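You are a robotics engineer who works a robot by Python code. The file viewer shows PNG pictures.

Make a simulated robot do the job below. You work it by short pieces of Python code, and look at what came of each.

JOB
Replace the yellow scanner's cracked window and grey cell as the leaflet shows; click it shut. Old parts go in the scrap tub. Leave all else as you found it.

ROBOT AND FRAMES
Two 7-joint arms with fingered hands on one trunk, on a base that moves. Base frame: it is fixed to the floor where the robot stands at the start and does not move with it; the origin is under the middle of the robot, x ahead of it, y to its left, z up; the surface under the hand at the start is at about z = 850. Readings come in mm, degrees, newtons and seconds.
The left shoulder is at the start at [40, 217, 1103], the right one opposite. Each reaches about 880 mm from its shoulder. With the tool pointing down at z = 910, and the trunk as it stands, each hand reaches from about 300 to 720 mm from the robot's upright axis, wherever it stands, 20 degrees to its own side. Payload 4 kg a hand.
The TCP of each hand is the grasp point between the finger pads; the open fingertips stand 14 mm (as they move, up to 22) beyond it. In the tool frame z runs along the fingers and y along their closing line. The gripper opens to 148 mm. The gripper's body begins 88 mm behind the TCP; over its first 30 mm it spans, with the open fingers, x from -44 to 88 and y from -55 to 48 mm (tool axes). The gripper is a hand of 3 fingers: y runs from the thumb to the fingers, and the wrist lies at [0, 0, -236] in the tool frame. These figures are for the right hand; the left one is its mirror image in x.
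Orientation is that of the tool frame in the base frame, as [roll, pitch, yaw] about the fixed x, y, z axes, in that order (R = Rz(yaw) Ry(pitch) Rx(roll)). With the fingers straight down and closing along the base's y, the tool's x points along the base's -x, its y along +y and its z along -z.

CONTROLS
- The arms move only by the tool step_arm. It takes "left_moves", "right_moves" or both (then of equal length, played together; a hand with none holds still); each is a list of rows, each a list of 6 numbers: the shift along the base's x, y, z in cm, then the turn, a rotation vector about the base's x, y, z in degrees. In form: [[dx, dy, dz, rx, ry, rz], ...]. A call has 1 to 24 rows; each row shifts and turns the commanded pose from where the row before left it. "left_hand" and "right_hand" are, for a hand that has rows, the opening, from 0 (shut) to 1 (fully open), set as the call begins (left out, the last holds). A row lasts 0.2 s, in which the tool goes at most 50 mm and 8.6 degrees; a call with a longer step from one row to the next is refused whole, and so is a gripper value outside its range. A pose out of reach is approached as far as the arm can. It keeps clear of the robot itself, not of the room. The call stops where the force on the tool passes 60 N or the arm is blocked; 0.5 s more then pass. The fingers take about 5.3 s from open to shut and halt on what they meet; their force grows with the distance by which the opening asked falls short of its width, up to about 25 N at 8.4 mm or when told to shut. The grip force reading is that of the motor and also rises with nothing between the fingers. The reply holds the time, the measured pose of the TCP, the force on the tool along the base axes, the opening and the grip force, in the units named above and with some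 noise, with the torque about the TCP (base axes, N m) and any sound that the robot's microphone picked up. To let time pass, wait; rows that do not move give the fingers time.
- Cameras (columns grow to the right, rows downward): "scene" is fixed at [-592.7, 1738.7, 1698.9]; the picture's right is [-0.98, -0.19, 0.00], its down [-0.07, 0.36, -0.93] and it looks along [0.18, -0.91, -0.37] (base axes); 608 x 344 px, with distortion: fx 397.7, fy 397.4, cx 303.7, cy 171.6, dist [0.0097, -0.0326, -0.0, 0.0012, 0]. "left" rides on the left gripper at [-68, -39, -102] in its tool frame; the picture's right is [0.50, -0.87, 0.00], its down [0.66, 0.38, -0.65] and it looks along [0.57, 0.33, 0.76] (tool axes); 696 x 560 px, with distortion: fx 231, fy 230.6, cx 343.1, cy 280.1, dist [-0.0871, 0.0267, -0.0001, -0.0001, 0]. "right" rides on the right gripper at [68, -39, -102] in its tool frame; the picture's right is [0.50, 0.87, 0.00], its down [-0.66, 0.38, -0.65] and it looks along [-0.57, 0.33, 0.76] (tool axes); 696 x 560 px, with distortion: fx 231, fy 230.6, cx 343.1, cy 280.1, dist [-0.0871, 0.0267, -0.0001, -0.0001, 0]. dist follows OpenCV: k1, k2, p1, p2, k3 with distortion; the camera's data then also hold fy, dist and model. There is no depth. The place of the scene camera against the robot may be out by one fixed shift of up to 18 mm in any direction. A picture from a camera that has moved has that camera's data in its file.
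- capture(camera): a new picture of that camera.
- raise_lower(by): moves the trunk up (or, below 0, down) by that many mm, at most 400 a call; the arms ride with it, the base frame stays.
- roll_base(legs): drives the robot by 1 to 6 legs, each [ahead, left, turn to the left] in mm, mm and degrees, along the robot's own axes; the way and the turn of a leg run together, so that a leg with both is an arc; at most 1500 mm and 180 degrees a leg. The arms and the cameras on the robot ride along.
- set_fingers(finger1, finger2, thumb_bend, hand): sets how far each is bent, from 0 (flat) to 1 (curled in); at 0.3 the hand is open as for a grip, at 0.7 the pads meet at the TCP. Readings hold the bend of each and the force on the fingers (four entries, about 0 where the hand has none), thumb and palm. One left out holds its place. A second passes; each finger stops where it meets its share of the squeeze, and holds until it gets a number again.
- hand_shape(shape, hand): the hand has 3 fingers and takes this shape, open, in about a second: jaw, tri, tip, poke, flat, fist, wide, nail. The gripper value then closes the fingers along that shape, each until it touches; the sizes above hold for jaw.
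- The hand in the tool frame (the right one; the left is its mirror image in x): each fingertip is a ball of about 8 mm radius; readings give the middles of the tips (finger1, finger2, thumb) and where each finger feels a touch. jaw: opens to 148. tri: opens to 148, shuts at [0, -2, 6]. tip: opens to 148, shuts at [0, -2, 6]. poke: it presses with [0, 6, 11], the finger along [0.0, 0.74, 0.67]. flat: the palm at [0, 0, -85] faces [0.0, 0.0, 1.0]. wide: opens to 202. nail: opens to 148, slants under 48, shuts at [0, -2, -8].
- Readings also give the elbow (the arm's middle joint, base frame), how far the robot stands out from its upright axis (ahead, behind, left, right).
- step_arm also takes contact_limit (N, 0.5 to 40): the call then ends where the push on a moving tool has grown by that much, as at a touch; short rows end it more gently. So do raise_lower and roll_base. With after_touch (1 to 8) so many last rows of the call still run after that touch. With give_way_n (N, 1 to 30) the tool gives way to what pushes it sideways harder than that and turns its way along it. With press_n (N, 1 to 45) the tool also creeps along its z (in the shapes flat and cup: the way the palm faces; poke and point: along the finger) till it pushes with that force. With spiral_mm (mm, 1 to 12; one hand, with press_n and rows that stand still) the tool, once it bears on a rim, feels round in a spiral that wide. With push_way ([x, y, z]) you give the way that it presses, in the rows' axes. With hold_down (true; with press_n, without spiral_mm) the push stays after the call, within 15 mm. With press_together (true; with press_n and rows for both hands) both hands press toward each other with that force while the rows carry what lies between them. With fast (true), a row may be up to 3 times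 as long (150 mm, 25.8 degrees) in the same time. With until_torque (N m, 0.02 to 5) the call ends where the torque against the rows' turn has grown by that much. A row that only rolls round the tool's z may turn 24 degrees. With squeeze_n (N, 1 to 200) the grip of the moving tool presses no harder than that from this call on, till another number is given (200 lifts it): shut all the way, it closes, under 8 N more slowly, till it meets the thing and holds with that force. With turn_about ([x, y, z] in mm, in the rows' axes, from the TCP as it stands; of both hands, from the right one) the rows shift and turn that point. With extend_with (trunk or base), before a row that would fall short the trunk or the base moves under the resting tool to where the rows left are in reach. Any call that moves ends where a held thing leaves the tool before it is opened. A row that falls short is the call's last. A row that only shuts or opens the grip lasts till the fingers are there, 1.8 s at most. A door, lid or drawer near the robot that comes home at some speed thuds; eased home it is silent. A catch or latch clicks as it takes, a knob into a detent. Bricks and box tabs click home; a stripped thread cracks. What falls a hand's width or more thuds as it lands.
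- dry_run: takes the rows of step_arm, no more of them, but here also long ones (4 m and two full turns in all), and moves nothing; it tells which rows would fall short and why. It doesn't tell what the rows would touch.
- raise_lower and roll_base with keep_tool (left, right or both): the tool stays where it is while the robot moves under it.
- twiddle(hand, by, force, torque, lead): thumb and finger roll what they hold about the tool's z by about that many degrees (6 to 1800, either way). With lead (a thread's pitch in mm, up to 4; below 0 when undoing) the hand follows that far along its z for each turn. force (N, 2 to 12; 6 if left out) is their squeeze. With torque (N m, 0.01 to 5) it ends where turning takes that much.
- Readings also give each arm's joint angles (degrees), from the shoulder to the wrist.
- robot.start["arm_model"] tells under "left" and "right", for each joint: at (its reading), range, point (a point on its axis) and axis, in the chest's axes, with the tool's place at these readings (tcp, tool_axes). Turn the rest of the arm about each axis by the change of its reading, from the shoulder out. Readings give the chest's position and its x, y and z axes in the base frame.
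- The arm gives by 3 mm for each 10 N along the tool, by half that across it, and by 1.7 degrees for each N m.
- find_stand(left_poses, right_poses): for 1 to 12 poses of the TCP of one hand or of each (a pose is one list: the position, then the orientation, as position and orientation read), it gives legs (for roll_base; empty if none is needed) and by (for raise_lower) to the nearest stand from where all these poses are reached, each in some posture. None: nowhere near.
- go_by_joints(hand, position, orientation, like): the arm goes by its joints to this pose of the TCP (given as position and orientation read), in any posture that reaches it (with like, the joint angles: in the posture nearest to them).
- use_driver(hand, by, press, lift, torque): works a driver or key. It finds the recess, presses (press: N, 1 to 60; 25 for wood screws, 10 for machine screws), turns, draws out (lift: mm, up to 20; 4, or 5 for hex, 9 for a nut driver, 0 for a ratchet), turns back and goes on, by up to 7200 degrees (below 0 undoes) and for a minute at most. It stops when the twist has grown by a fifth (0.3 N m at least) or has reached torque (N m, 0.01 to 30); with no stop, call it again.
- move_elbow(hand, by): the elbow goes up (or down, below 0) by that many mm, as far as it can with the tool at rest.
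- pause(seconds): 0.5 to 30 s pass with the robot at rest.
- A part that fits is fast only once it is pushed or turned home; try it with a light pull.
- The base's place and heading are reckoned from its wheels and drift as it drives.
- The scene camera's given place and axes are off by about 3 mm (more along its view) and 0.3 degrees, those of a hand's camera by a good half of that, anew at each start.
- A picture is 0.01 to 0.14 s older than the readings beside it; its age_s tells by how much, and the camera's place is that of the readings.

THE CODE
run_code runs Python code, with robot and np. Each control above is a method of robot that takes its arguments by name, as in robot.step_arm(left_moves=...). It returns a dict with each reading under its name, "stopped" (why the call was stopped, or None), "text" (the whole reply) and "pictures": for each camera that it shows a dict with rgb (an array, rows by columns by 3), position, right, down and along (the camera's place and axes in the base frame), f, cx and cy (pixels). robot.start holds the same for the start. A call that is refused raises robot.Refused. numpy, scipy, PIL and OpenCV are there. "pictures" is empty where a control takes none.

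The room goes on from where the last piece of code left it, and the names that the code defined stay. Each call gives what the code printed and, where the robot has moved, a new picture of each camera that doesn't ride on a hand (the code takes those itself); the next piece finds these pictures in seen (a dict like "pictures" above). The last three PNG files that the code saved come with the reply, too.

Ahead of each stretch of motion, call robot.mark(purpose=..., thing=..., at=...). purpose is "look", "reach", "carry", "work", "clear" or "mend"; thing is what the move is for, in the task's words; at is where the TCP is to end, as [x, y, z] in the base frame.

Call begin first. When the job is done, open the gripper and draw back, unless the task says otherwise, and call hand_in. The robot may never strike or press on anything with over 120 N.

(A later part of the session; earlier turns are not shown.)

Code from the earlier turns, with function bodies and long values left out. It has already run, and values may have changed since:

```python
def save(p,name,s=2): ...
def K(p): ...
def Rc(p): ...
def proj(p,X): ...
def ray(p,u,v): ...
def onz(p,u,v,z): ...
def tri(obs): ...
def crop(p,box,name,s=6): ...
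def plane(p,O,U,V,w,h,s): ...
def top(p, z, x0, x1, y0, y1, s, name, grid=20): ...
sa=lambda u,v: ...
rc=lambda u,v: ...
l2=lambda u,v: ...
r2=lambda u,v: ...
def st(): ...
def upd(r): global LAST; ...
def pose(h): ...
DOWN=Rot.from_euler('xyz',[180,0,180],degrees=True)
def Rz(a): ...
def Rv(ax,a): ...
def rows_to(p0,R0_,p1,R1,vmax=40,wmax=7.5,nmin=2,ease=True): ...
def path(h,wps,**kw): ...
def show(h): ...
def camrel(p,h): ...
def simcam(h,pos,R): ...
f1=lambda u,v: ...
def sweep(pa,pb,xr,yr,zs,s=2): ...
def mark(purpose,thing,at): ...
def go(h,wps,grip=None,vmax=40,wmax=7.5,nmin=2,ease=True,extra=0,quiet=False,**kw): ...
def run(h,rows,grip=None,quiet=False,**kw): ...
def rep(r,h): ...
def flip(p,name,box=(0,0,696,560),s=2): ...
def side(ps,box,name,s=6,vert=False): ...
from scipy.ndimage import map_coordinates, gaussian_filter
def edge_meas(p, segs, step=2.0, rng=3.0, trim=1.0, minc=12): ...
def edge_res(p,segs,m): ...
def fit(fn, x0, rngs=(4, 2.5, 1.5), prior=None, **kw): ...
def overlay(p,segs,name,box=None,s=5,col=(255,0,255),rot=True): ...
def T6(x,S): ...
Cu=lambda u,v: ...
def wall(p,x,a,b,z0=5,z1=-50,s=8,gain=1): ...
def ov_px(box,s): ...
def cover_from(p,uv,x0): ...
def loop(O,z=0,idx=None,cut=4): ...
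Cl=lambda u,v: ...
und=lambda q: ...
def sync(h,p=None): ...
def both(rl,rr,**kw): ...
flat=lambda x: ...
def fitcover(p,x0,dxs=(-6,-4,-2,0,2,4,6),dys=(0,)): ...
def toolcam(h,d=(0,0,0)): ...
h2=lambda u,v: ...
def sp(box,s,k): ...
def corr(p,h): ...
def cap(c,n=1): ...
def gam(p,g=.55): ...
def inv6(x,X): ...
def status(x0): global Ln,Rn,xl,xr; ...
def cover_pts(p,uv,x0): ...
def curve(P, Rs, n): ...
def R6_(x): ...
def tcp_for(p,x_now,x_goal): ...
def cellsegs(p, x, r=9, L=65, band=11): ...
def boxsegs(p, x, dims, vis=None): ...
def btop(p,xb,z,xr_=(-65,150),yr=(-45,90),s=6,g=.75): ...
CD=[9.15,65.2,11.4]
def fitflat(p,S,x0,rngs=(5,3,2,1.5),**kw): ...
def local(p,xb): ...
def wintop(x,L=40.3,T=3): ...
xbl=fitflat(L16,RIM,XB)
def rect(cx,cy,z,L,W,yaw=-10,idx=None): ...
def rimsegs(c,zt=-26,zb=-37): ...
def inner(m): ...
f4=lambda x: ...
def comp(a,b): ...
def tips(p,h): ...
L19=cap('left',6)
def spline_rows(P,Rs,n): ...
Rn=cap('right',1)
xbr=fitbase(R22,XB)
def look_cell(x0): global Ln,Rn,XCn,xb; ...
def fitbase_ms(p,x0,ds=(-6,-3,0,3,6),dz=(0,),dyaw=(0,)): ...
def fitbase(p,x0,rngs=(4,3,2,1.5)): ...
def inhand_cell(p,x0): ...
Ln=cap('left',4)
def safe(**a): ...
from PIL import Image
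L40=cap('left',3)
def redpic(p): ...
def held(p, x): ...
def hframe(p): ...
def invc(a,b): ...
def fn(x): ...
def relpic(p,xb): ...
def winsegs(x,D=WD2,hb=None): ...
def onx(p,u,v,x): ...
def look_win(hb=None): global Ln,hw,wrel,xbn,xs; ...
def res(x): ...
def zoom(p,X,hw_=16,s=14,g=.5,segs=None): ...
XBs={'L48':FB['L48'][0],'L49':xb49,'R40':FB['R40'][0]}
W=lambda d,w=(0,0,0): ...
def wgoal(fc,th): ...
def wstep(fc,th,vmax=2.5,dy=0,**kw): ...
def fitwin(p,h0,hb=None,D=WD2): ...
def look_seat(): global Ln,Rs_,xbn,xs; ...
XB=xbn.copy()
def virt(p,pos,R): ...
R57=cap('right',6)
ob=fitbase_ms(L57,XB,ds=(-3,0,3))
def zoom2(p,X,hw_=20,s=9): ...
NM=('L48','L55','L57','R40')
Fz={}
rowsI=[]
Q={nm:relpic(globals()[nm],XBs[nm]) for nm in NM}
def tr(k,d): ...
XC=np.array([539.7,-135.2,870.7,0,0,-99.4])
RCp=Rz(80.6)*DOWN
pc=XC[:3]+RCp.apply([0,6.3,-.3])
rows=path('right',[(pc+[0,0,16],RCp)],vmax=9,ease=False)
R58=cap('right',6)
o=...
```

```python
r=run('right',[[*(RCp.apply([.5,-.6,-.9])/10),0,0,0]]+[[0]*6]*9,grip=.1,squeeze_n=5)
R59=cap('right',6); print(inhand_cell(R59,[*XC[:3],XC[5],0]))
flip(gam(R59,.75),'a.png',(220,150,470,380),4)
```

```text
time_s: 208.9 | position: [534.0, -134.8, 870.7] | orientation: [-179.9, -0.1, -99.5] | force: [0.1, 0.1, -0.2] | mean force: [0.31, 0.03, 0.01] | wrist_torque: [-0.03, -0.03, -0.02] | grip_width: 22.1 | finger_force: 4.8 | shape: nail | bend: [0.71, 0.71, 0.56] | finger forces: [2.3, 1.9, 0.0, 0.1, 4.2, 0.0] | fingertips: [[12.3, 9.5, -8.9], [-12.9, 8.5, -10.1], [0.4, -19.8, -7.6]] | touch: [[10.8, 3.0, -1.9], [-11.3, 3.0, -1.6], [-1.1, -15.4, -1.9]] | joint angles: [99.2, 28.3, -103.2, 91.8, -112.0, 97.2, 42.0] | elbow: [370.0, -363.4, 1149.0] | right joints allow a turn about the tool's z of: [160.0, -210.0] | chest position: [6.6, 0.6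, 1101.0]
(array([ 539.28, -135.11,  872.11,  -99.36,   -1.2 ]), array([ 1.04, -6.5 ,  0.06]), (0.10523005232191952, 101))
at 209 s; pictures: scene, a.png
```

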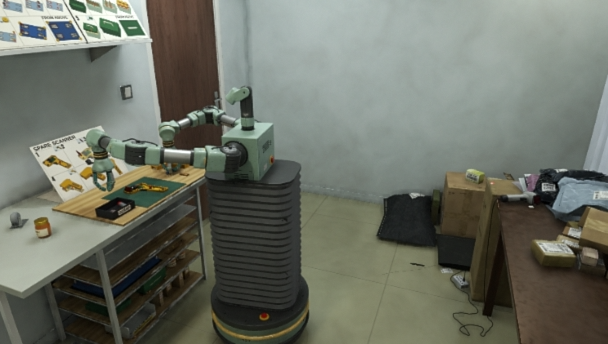

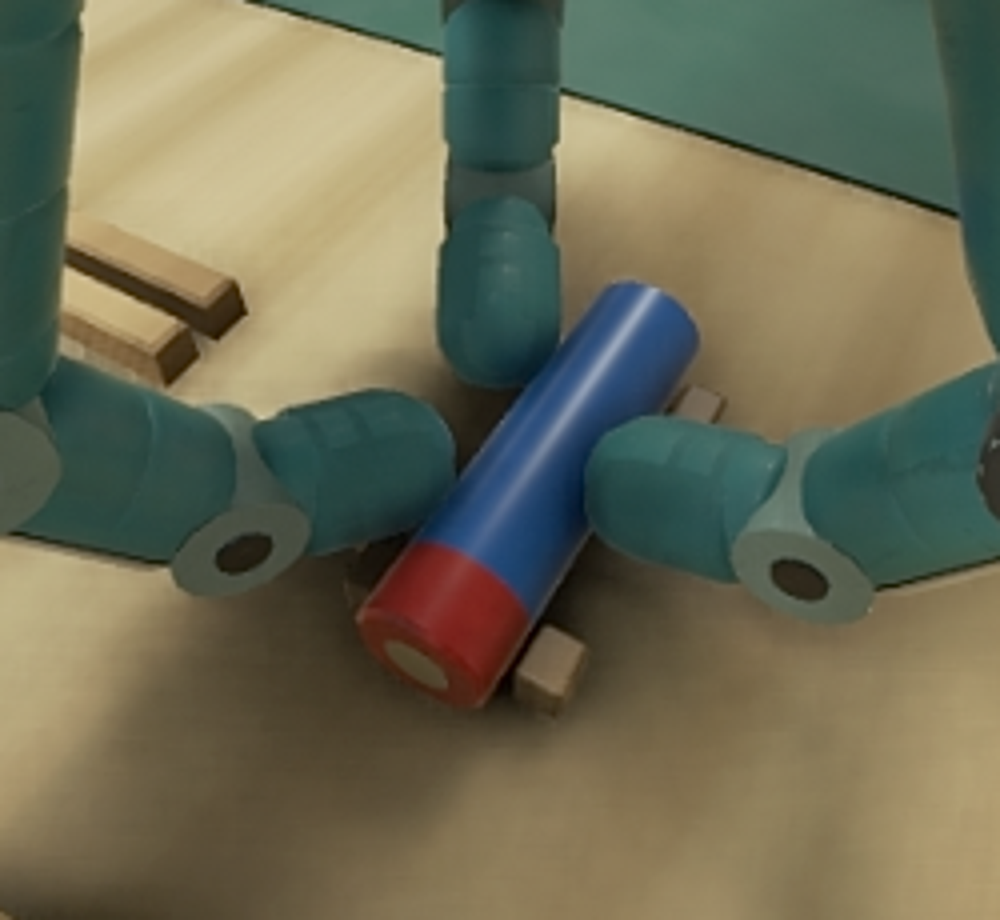

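```python
CS2=np.array([-1.3,.25,-24.5,0,0,0]); xcs=comp(XB,CS2)
mark('carry','new cell',xcs[:3]+(Rz(180+XB[5])*DOWN).apply([-1,6.5,0]))
r=run('right',[[0,0,d,0,0,0] for d in(.2,.5,.6,.4)])
R60=cap('right',6); o=inhand_cell(R60,[*(R60['tcp']+R60['R'].apply([1,-6.5,0])),XC[5],0]); print(o)
flip(gam(R60,.75),'a.png',(220,150,470,380),3)
```

```text
time_s: 210.2 | position: [533.3, -136.3, 888.4] | orientation: [-179.9, -0.1, -99.5] | force: [-0.5, 1.0, -0.7] | wrist_torque: [0.01, 0.0, -0.01] | grip_width: 22.1 | finger_force: 5.0 | shape: nail | bend: [0.71, 0.71, 0.56] | finger forces: [2.2, 1.9, 0.1, 0.0, 4.1, 0.0] | fingertips: [[12.3, 9.5, -8.9], [-12.9, 8.5, -10.1], [0.4, -19.8, -7.6]] | touch: [[10.3, 2.9, -1.8], [-11.3, 3.0, -2.3], [-0.1, -15.5, -1.5]] | joint angles: [101.1, 28.5, -102.9, 91.7, -111.0, 98.7, 40.8] | elbow: [371.1, -366.4, 1157.9] | right joints allow a turn about the tool's z of: [160.0, -210.0] | chest position: [6.6, 0.6, 1101.0]
(array([ 540.28, -135.38,  886.31,  -99.33,    0.7 ]), array([-0.75, -5.8 ,  2.45]), (0.19364920284386156, 105))
at 210 s; pictures: scene, a.png
```

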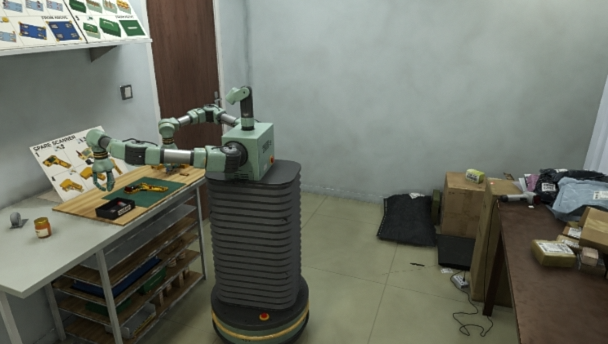

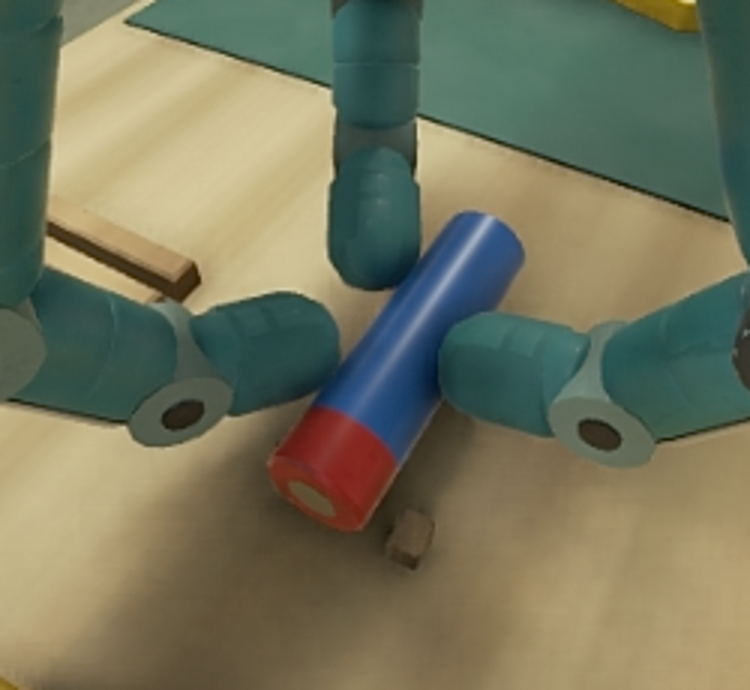

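```python
sync('right',R60); pr,Rr=pose('right'); RP=Rz(180+XB[5])*DOWN
pg=xcs[:3]+RP.apply([0,6.2,-1])+[0,0,21]
rr=spline_rows([pr,pr*.85+pg*.15+[0,0,14],pr*.25+pg*.75+[0,0,16],pg],[Rr,RP],14)
r=safe(right_moves=rr); rep(r,'right')
def look_c(xb0):
    global Rn,Ln,xbr,xbl,crel
    Rn=cap('right',6); Ln=cap('left',10)
    o=fitbase_ms(Rn,xb0,ds=(-3,0,3)); xbr=o[0]; o2=fitbase_ms(Ln,xb0,ds=(-3,0,3)); xbl=o2[0]; print(o[:3],o2[:3])
    c0=inv6(xbr,Rn['tcp']+Rn['R'].apply([0,-6.2,1]))
    g=lambda x:np.array([*x[:3],0,x[4],x[3]])
    for ps_ in([(Rn,xbr)],[(Rn,xbr),(Ln,xbl)]):
        oc=fit(lambda x:[(p,cellsegs(p,comp(b,g(x)),*CD)) for p,b in ps_],[*c0,0,0],rngs=(3,2,1.5),step=1,trim=.5); print('cell in shell',oc)
    crel=g(oc[0]); print('in hand',Rn['R'].inv().apply(T6(xbr,crel[:3])-Rn['tcp']))
    overlay(gam(Rn,.75),np.concatenate([o[3],cellsegs(Rn,comp(xbr,crel),*CD)]),'a.png',(130,20,500,370),3)
    overlay(gam(Ln,.7),np.concatenate([o2[3],cellsegs(Ln,comp(xbl,crel),*CD)]),'b.png',None,4)
look_c(XB)
```

```text
time_s: 214.2 | position: [489.6, 92.9, 897.9] | orientation: [-179.7, -0.5, -4.0] | force: [-0.8, -0.5, -0.3] | wrist_torque: [0.02, -0.01, 0.02] | grip_width: 22.1 | finger_force: 4.4 | shape: nail | bend: [0.71, 0.71, 0.56] | finger forces: [2.2, 2.0, 0.1, 0.0, 4.1, 0.0] | fingertips: [[12.3, 9.5, -8.9], [-12.9, 8.5, -10.1], [0.4, -19.8, -7.6]] | touch: [[11.2, 2.9, -2.0], [-10.8, 2.7, -1.9], [0.2, -15.6, -2.1]] | joint angles: [103.7, -2.3, -103.7, 78.8, -102.5, 94.0, -36.3] | elbow: [394.2, -171.4, 1180.7] | right joints allow a turn about the tool's z of: [230.0, -130.0] | chest position: [5.5, 2.1, 1101.4]
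(array([491.42,  99.01, 899.33,   0.  ,   0.  ,  -4.32]), 0.2759231710255433, 304) (array([491.84, 102.  , 902.28,   0.  ,   0.  ,  -4.43]), 0.29752006346140547, 359)
cell in shell (array([-2.78, -1.19, -3.56,  0.13,  0.43]), 0.14717035560692907, 113)
cell in shell (array([-2.23, -0.96, -2.85,  0.13, -0.11]), 0.24161159698273132, 188)
in hand [-0.36 -6.    2.  ]
at 214 s; pictures: scene, a.png, b.png
```

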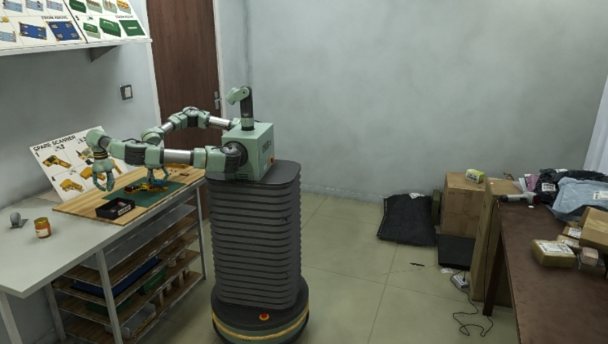

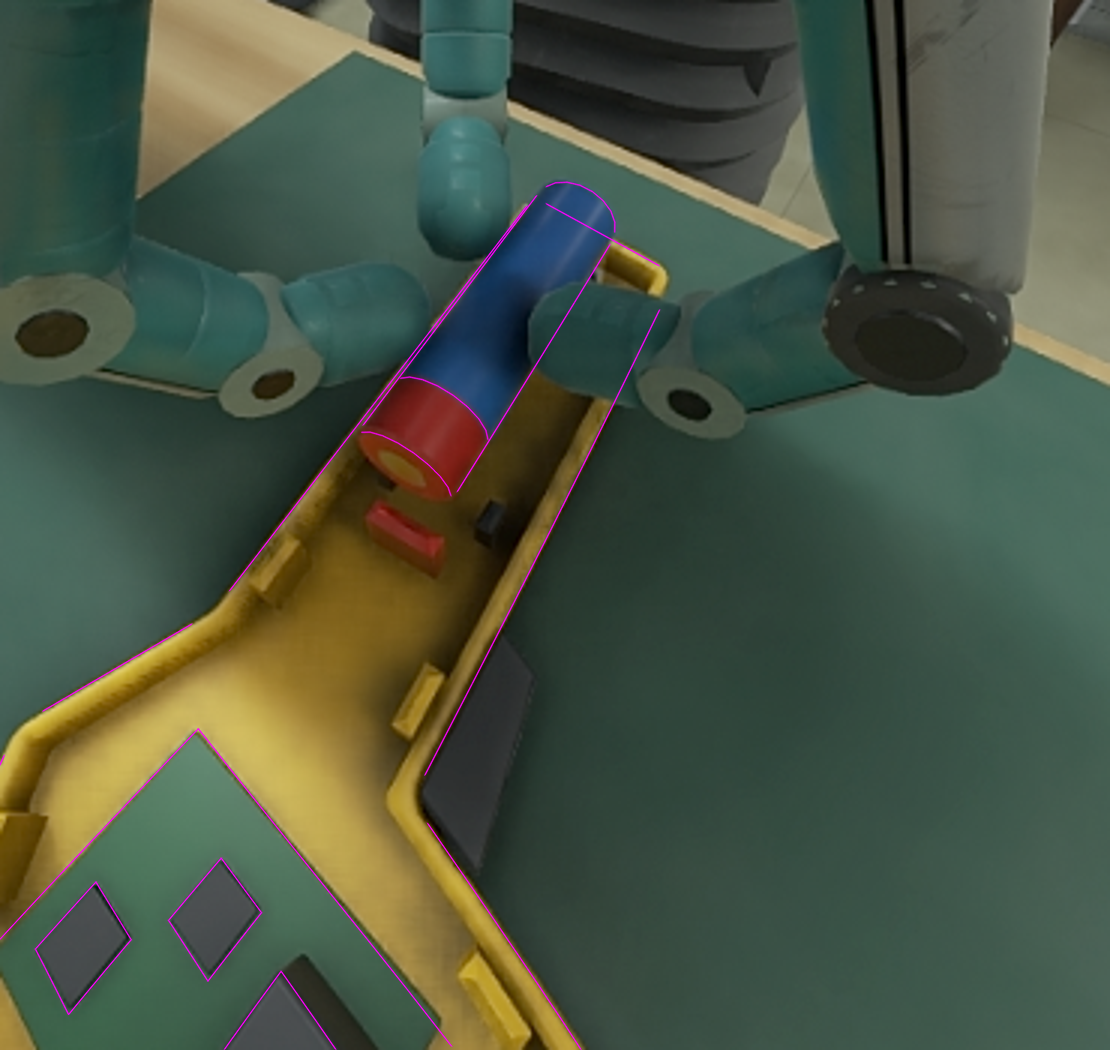

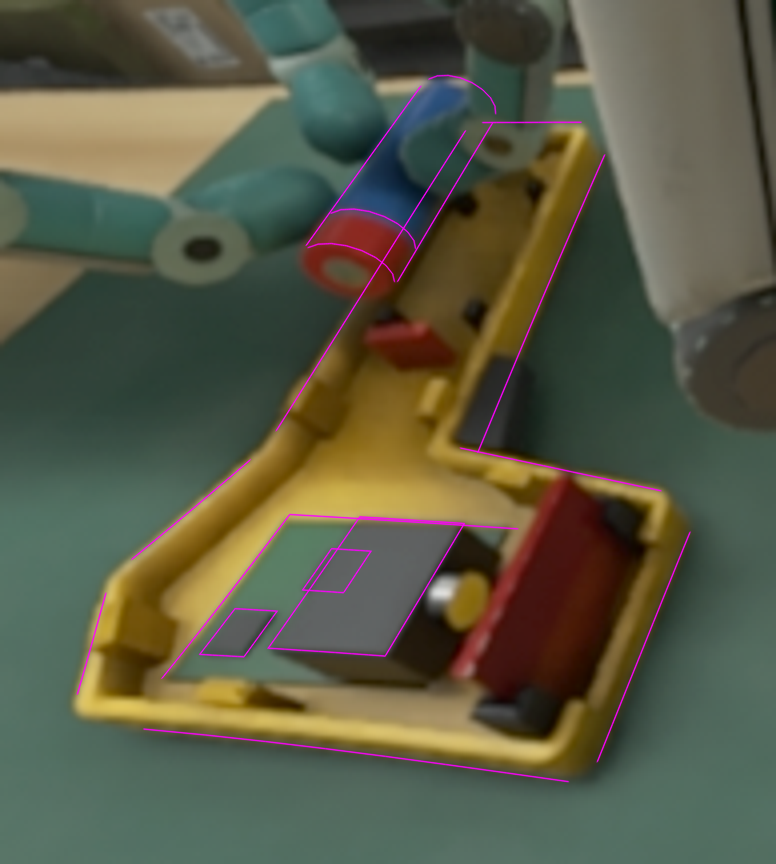

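```python
R61=Rn; xbr61=xbr.copy(); Rs_=R6_(xbr)
r=run('right',[W([.6,.7,-3]),W([.5,.5,-3]),W([0,0,-1.5])])
look_c(XB)
PL=np.concatenate([loop(np.array([[32.3,-6.7],[35,-6.7],[35,7.2],[32.3,7.2]]),-21,cut=0),np.array([[[35,-6.7,-34],[35,7.2,-34]]])])
overlay(gam(Rn,.65),T6(xbr,PL),'b.png',(330,160,410,260),9)
```

```text
time_s: 215.2 | position: [491.2, 94.2, 889.6] | orientation: [-179.7, -0.5, -4.0] | force: [-0.9, -0.2, -0.3] | wrist_torque: [0.01, 0.03, 0.0] | grip_width: 22.1 | finger_force: 5.5 | shape: nail | bend: [0.71, 0.71, 0.56] | finger forces: [2.1, 2.0, 0.1, 0.0, 3.9, 0.0] | fingertips: [[12.3, 9.5, -8.9], [-12.9, 8.5, -10.1], [0.4, -19.8, -7.6]] | touch: [[10.8, 2.8, -1.9], [-11.3, 4.0, -1.7], [0.2, -14.3, -1.8]] | joint angles: [102.9, -2.4, -104.0, 78.8, -102.9, 93.4, -35.8] | elbow: [399.1, -169.9, 1176.9] | right joints allow a turn about the tool's z of: [230.0, -130.0] | chest position: [5.5, 2.1, 1101.4]
(array([490.67,  98.62, 900.25,   0.  ,   0.  ,  -4.2 ]), 0.23012629617569558, 278) (array([491.94, 102.19, 902.47,   0.  ,   0.  ,  -4.46]), 0.2970545648358573, 343)
cell in shell (array([-0.76,  0.34, -8.98,  0.39, -1.48]), 0.11151500472308978, 113)
cell in shell (array([ -1.56,  -0.06, -10.13,   0.19,  -0.55]), 0.25023376578274803, 186)
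in hand [ 0.18 -6.05  1.23]
at 215 s; pictures: scene, a.png, b.png
```

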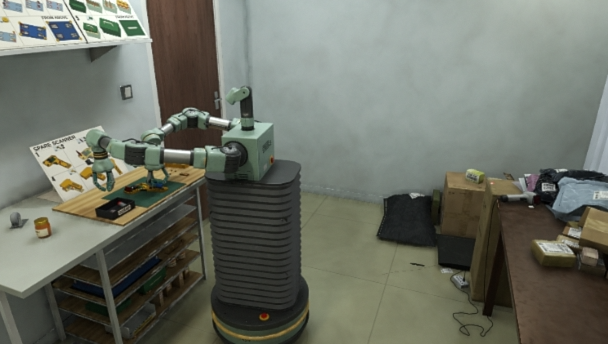

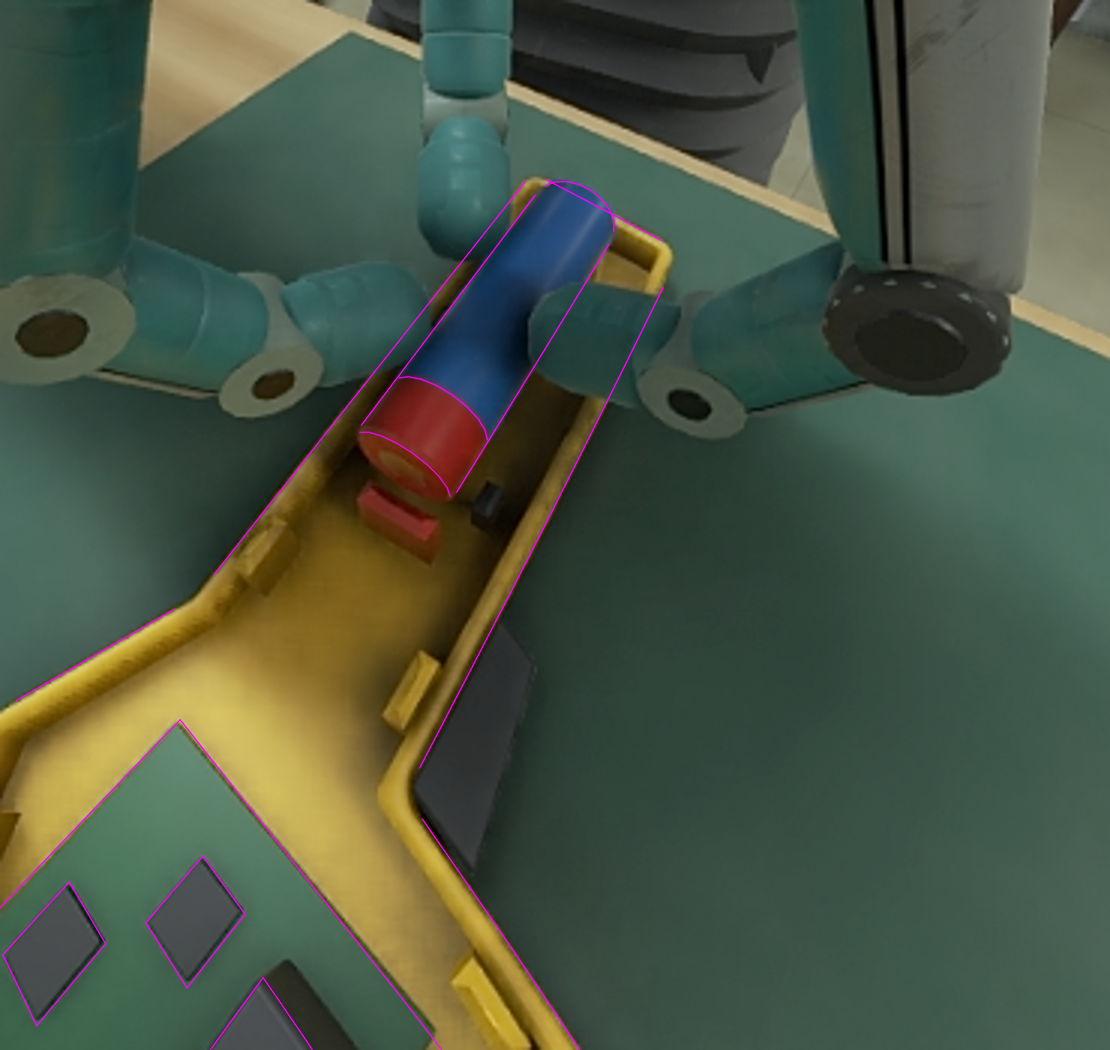

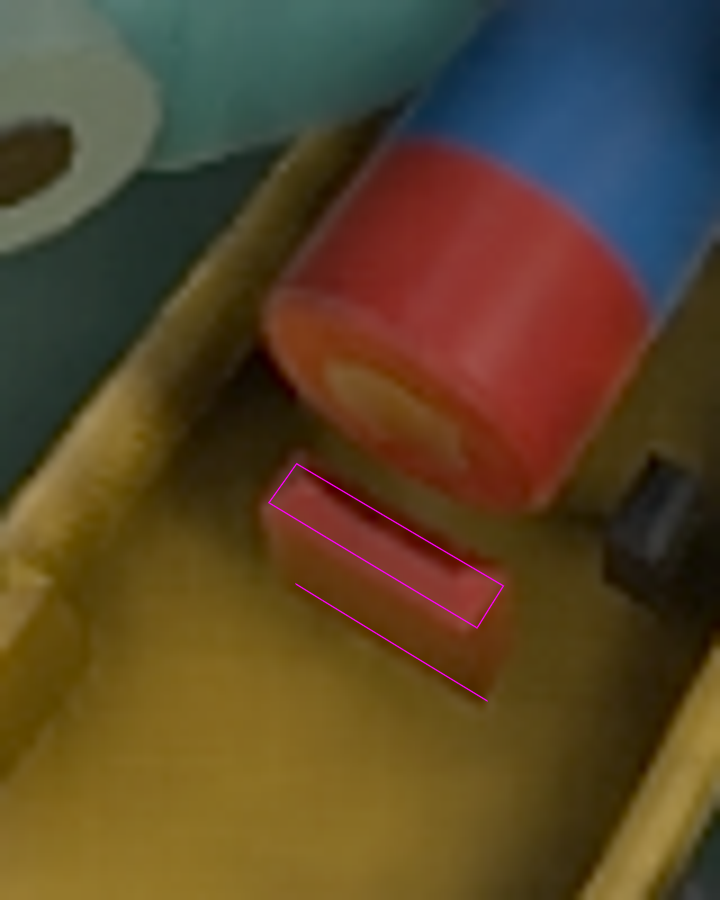

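```python
R62=Rn
r=run('right',[W([.1,.1,-1.7])]*3)
look_c(XB)
Image.fromarray(np.hstack([overlay(gam(p,.7),np.zeros((0,2,3)),None,(280,160,400,330),5) for p in(R62,Rn)])).save('b.png')
```

```text
time_s: 216.4 | position: [490.7, 93.5, 885.7] | orientation: [-179.7, -0.5, -4.0] | force: [0.0, 0.8, -0.8] | wrist_torque: [0.0, 0.03, -0.01] | grip_width: 22.1 | finger_force: 5.1 | shape: nail | bend: [0.71, 0.71, 0.56] | finger forces: [2.0, 1.8, 0.0, 0.1, 4.0, 0.0] | fingertips: [[12.3, 9.5, -8.9], [-12.9, 8.5, -10.1], [0.4, -19.8, -7.6]] | touch: [[10.5, 3.0, -2.1], [-11.1, 2.6, -2.5], [0.5, -15.3, -1.5]] | joint angles: [102.3, -2.6, -104.3, 78.5, -103.2, 93.0, -35.7] | elbow: [397.9, -168.4, 1170.5] | right joints allow a turn about the tool's z of: [230.0, -130.0] | chest position: [5.5, 2.1, 1101.4]
(array([491.22,  98.59, 899.9 ,   0.  ,   0.  ,  -4.22]), 0.24216648499037383, 271) (array([491.84, 102.26, 902.37,   0.  ,   0.  ,  -4.52]), 0.2764655311186949, 350)
cell in shell (array([ -0.33,   0.43, -14.93,   0.58,  -1.14]), 0.10986898341276445, 127)
cell in shell (array([ -0.93,   0.12, -15.85,   0.42,  -0.45]), 0.20268439158893953, 197)
in hand [ 0.19 -5.98  1.2 ]
at 216 s; pictures: scene, a.png, b.png
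```

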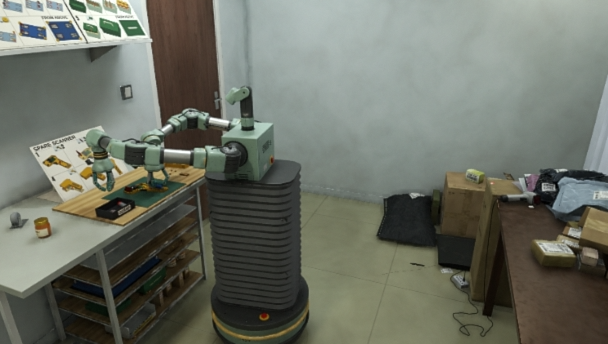

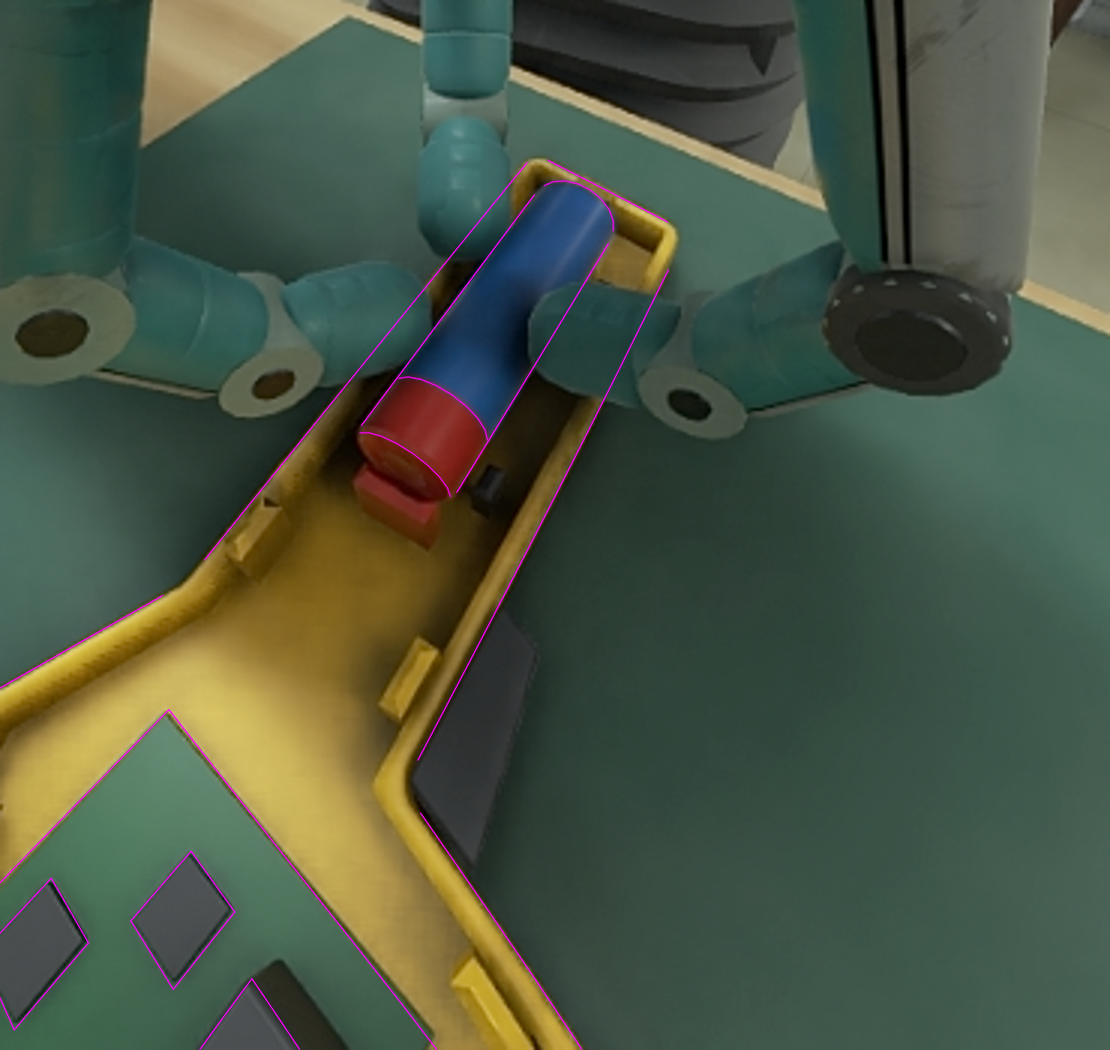

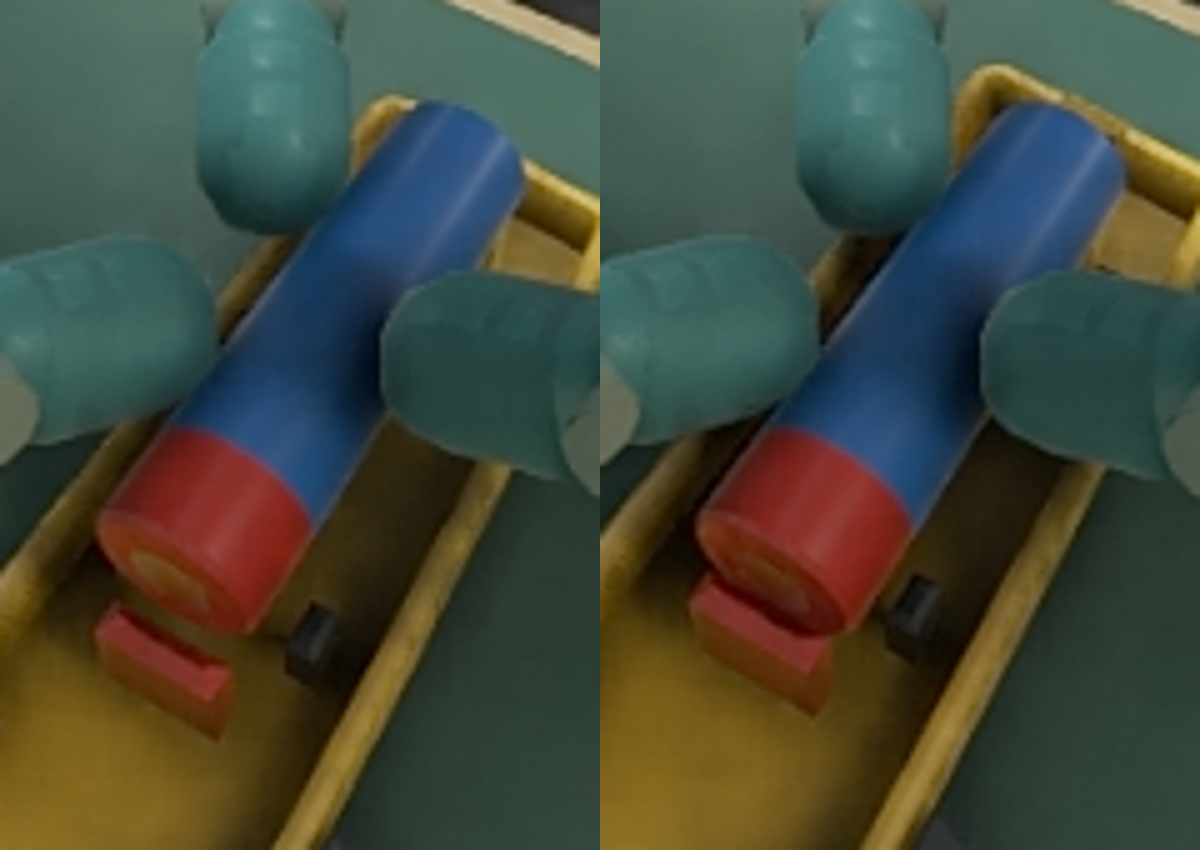

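```python
R63=Rn
r=run('right',[W([-.1,0,-2])]*3+[W([0,0,-1])]*4,contact_limit=2.5)
look_c(XB)
Image.fromarray(np.hstack([overlay(gam(p,.7),np.zeros((0,2,3)),None,(280,160,400,330),5) for p in(R63,Rn)])).save('b.png')
```

```text
time_s: 218.1 | position: [490.0, 93.0, 875.7] | orientation: [-179.8, -0.4, -3.9] | force: [-0.3, 0.3, -0.9] | wrist_torque: [0.03, -0.01, -0.02] | grip_width: 22.1 | finger_force: 5.4 | shape: nail | bend: [0.71, 0.71, 0.56] | finger forces: [2.1, 2.0, 0.0, 0.0, 4.0, 0.1] | fingertips: [[12.3, 9.5, -8.9], [-12.9, 8.5, -10.1], [0.4, -19.8, -7.6]] | touch: [[10.7, 2.4, -2.4], [-11.5, 3.2, -2.2], [-0.4, -14.8, -2.5]] | joint angles: [101.5, -2.6, -104.7, 78.7, -103.6, 92.3, -35.2] | elbow: [399.3, -169.6, 1167.5] | right joints allow a turn about the tool's z of: [230.0, -130.0] | chest position: [5.5, 2.1, 1101.4]
(array([490.23,  98.78, 900.23,   0.  ,   0.  ,  -4.2 ]), 0.21901781609712379, 271) (array([491.97, 101.83, 902.4 ,   0.  ,   0.  ,  -4.29]), 0.3157161020311207, 360)
cell in shell (array([ -0.55,   0.45, -23.24,   0.54,  -1.43]), 0.10872377917394195, 124)
cell in shell (array([ -1.55,  -0.  , -24.7 ,   0.19,  -0.24]), 0.2822169813174588, 209)
in hand [ 0.11 -6.07  1.22]
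at 218 s; pictures: scene, a.png, b.png
```

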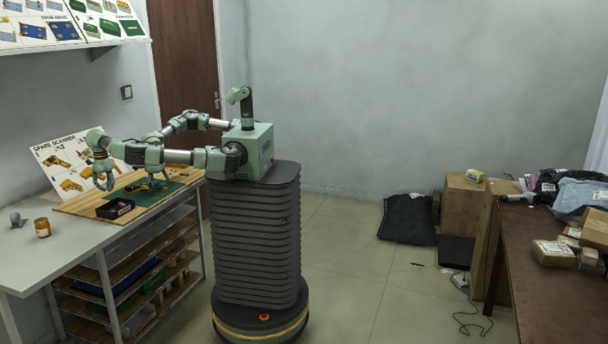

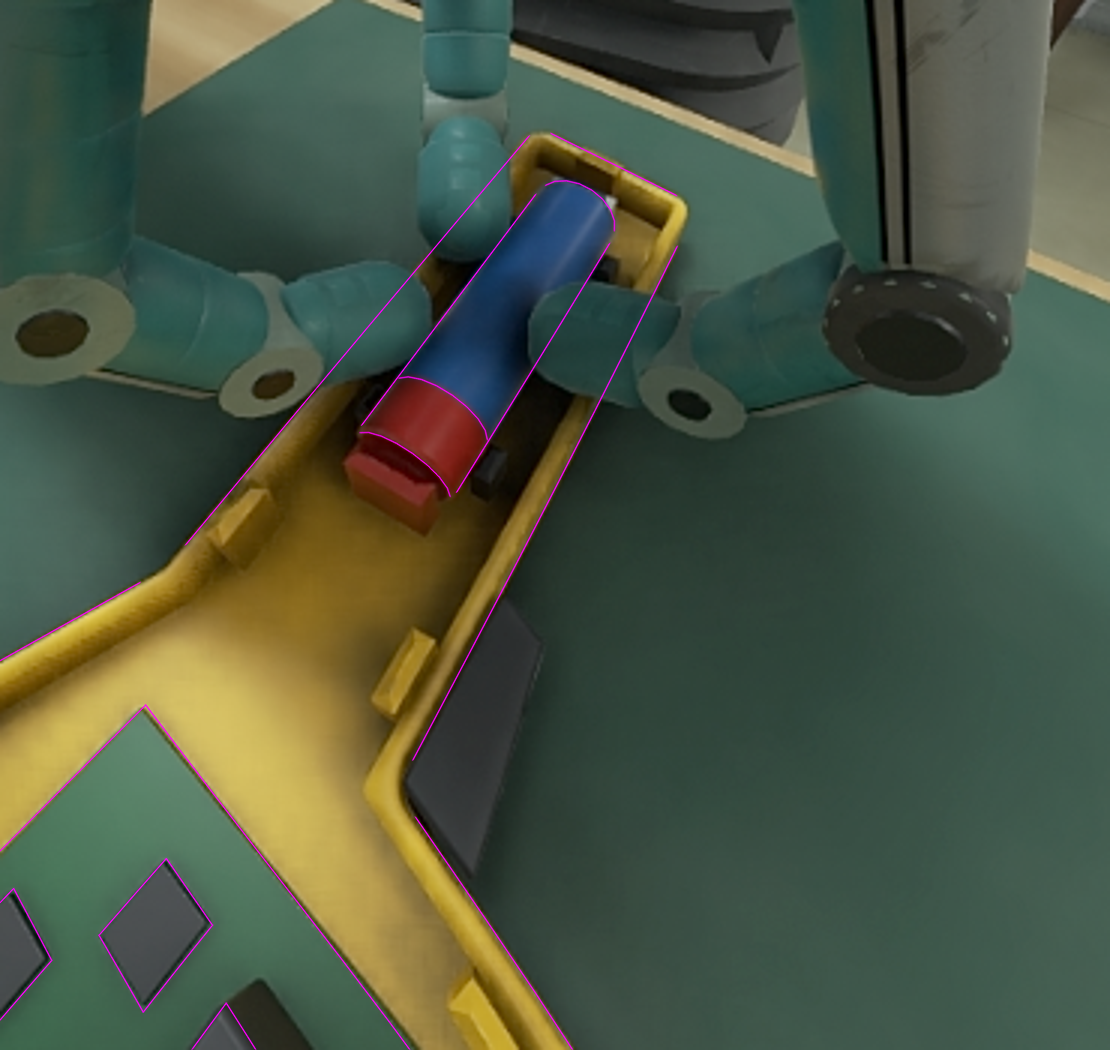

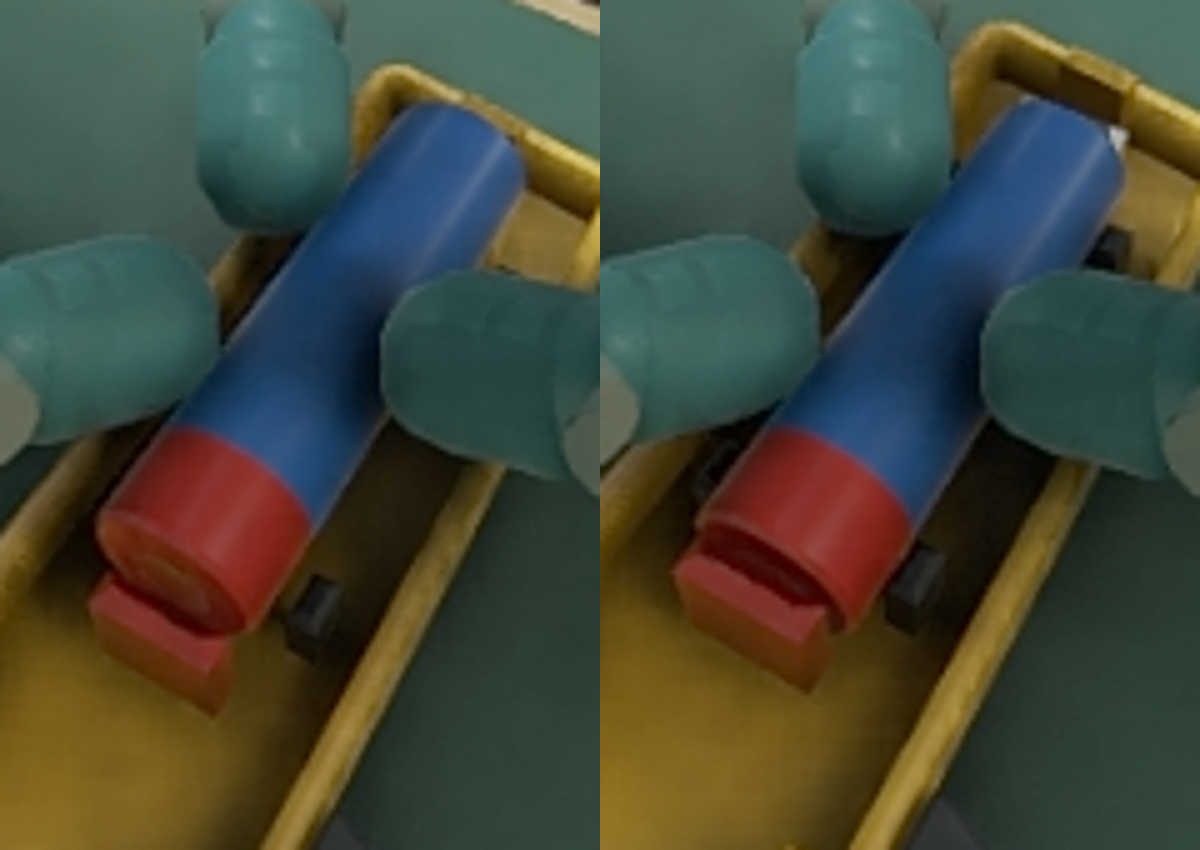

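```python
R64=Rn
r=run('right',[W([0,0,-.8])]*3+[[0]*6]*2,contact_limit=3)
look_c(XB)
Image.fromarray(np.hstack([overlay(gam(p,.7),np.zeros((0,2,3)),None,(280,160,400,330),5) for p in(R64,Rn)])).save('b.png')
```

```text
time_s: 219.4 | position: [489.9, 92.4, 875.2] | orientation: [-179.8, -0.4, -4.0] | force: [-0.4, 0.4, 0.8] | wrist_torque: [-0.01, 0.0, 0.03] | grip_width: 22.1 | finger_force: 5.3 | shape: nail | bend: [0.72, 0.72, 0.56] | finger forces: [2.3, 2.3, 0.1, 0.1, 5.1, 0.0] | fingertips: [[13.6, 8.6, -10.4], [-12.9, 8.5, -10.1], [0.4, -19.8, -7.6]] | touch: [[10.2, 2.6, -2.0], [-11.8, 2.9, -3.0], [0.2, -15.4, -2.1]] | joint angles: [101.4, -2.6, -104.7, 78.7, -103.6, 92.2, -35.1] | elbow: [399.3, -169.6, 1167.5] | right joints allow a turn about the tool's z of: [230.0, -130.0] | chest position: [5.3, 2.1, 1101.4] | stopped in row 4 (right hand): the force on the tool changed by as much as was asked; the commanded pose now lies on the row's line, as far along as the tool got
(array([491.31, 100.1 , 899.94,   0.  ,   0.  ,  -4.23]), 0.21506496153136628, 258) (array([492.06, 102.1 , 902.42,   0.  ,   0.  ,  -4.41]), 0.3179354896676841, 352)
cell in shell (array([ -0.68,  -0.2 , -23.57,   0.52,  -1.05]), 0.10871407672314992, 119)
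cell in shell (array([ -1.48,  -0.61, -24.73,   0.28,  -0.11]), 0.24395547534898107, 206)
in hand [ 0.21 -5.92  0.29]
at 219 s; pictures: scene, a.png, b.png
```

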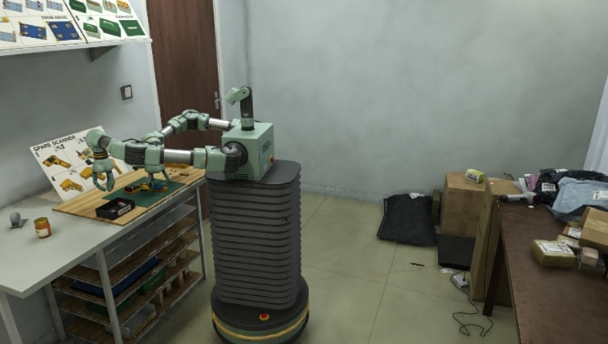

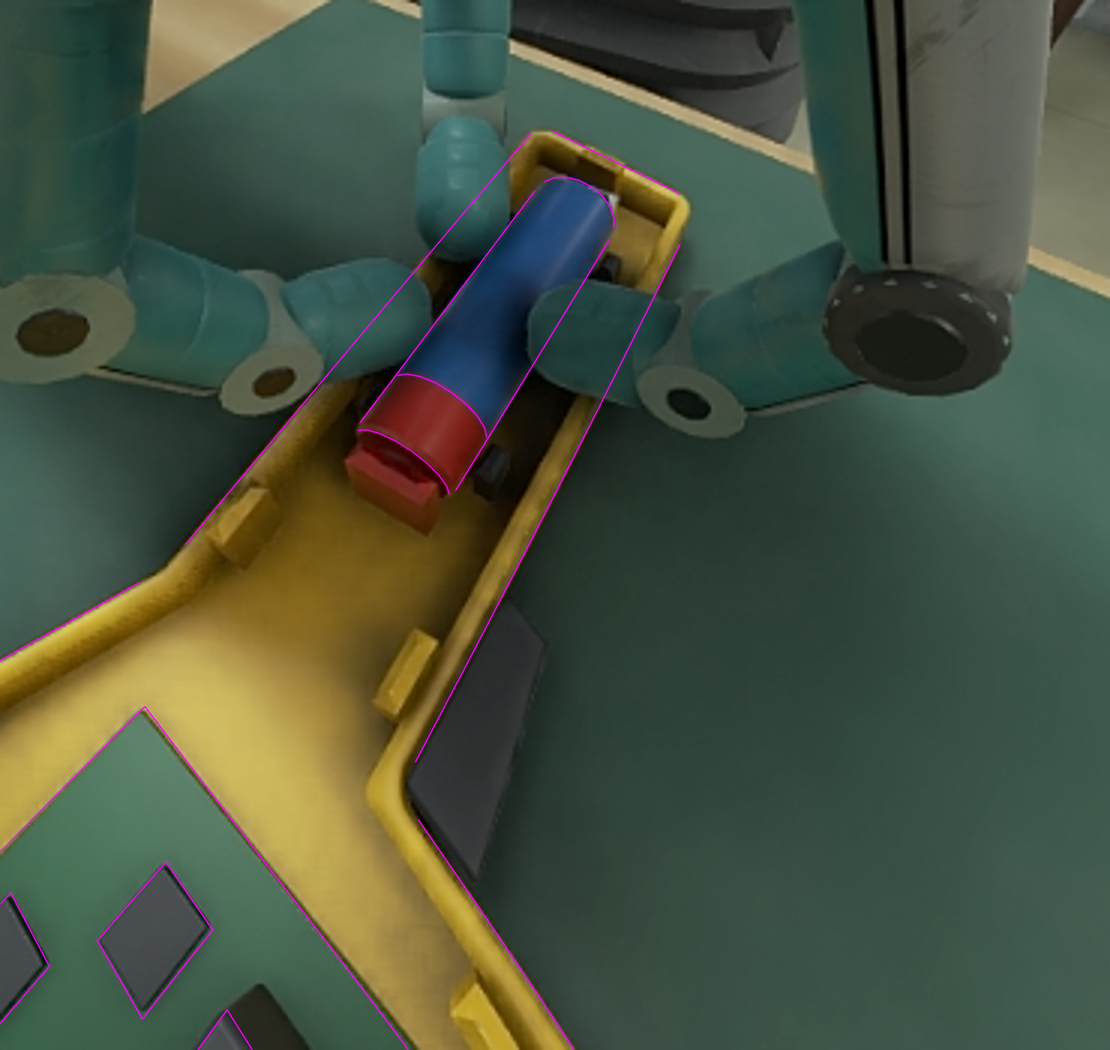

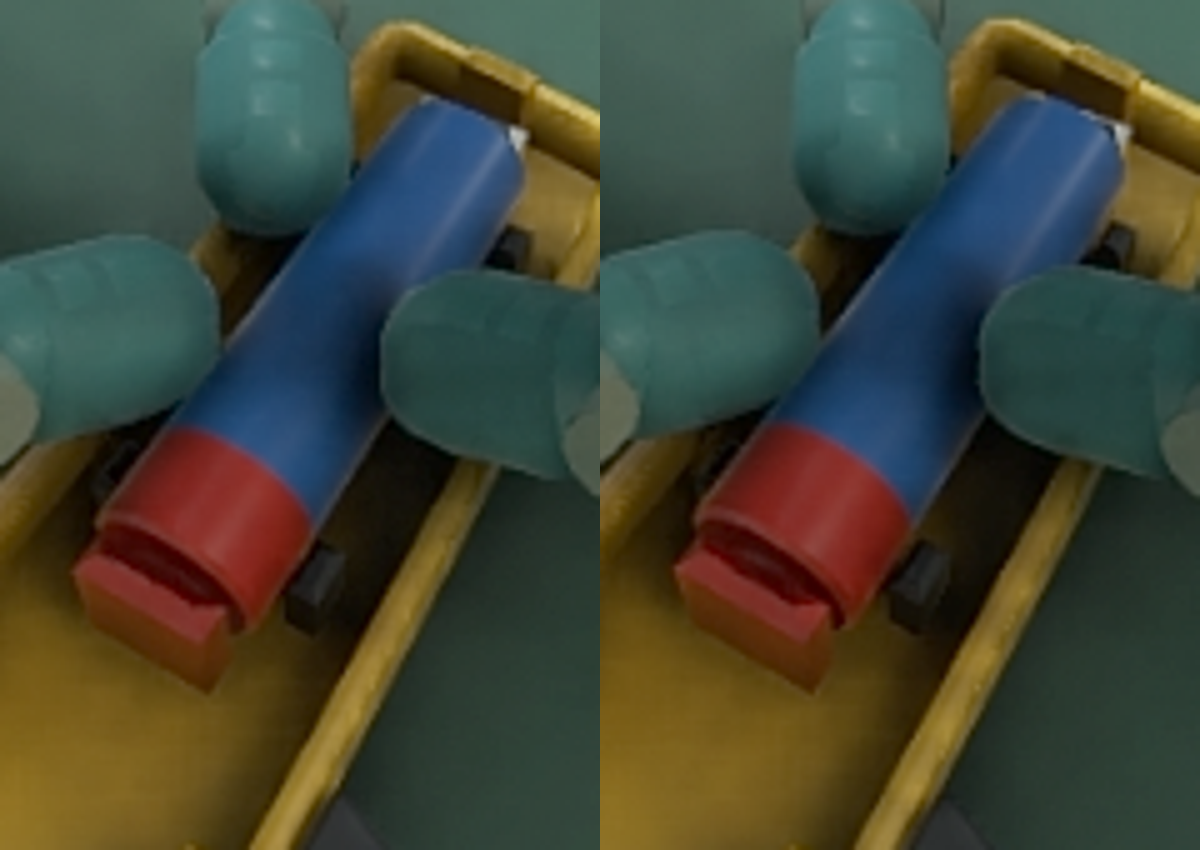

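```python
R65=Rn; Rs_=R6_(xbr); p0,_=pose('right')
mark('work','new cell',p0+Rs_.apply([0,21,25]))
r=run('right',[W([0,0,.5]),[0]*6,W([0,0,3]),W([0,0,8]),W([0,3,10]),W([0,9,6]),W([0,7,2.5]),W([0,2,0])],grip=.2,squeeze_n=13)
r=upd(robot.set_fingers(finger1=.58,finger2=.58,thumb_bend=.46,hand='right')); rep(r,'right')
Rn=cap('right',6); o=fitbase_ms(Rn,XB,ds=(-3,0,3)); xbr=o[0]; print(o[:3]); print(inv6(xbr,tips(Rn,'right')))
overlay(gam(Rn,.75),np.concatenate([o[3],cellsegs(Rn,comp(xbr,CS2),*CD)]),'a.png',(130,20,500,370),3)
```

```text
time_s: 222.0 | position: [491.1, 112.7, 905.3] | orientation: [-179.8, -0.4, -4.0] | force: [-0.4, 0.8, 0.7] | wrist_torque: [-0.01, -0.02, -0.03] | grip_width: 29.7 | finger_force: 0.0 | shape: nail | bend: [0.67, 0.67, 0.55] | finger forces: [0.1, 0.1, 0.0, 0.0, 0.1, 0.0] | fingertips: [[19.9, 10.9, -8.2], [-19.1, 11.4, -8.3], [0.0, -23.2, -8.7]] | joint angles: [104.3, -5.7, -103.6, 74.3, -101.4, 95.1, -37.9] | elbow: [390.2, -150.7, 1184.8] | right joints allow a turn about the tool's z of: [230.0, -130.0] | chest position: [5.4, 2.1, 1101.4]
time_s: 223.4 | position: [491.0, 112.8, 905.0] | orientation: [-179.8, -0.4, -4.0] | force: [0.0, -0.4, -0.2] | mean force: [-0.04, -0.07, 0.07] | wrist_torque: [-0.02, 0.0, 0.0] | grip_width: 38.3 | finger_force: 0.0 | shape: fingers | bend: [0.64, 0.64, 0.42] | finger forces: [0.0, 0.0, 0.0, 0.0, 0.0, 0.0] | fingertips: [[20.3, 12.0, -1.6], [-19.5, 11.5, -1.5], [1.5, -38.2, -4.5]] | joint angles: [104.2, -5.7, -103.6, 74.3, -101.4, 95.1, -37.9] | elbow: [390.2, -150.7, 1184.8] | chest position: [5.4, 2.2, 1101.4]
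(array([490.03,  99.67, 899.92,   0.  ,   0.  ,  -4.12]), 0.20040271369822987, 346)
[[ 18.03   1.5    7.43]
 [-21.77   1.92   7.17]
 [ -0.88  51.66  10.32]]
at 223 s; pictures: scene, a.png
```

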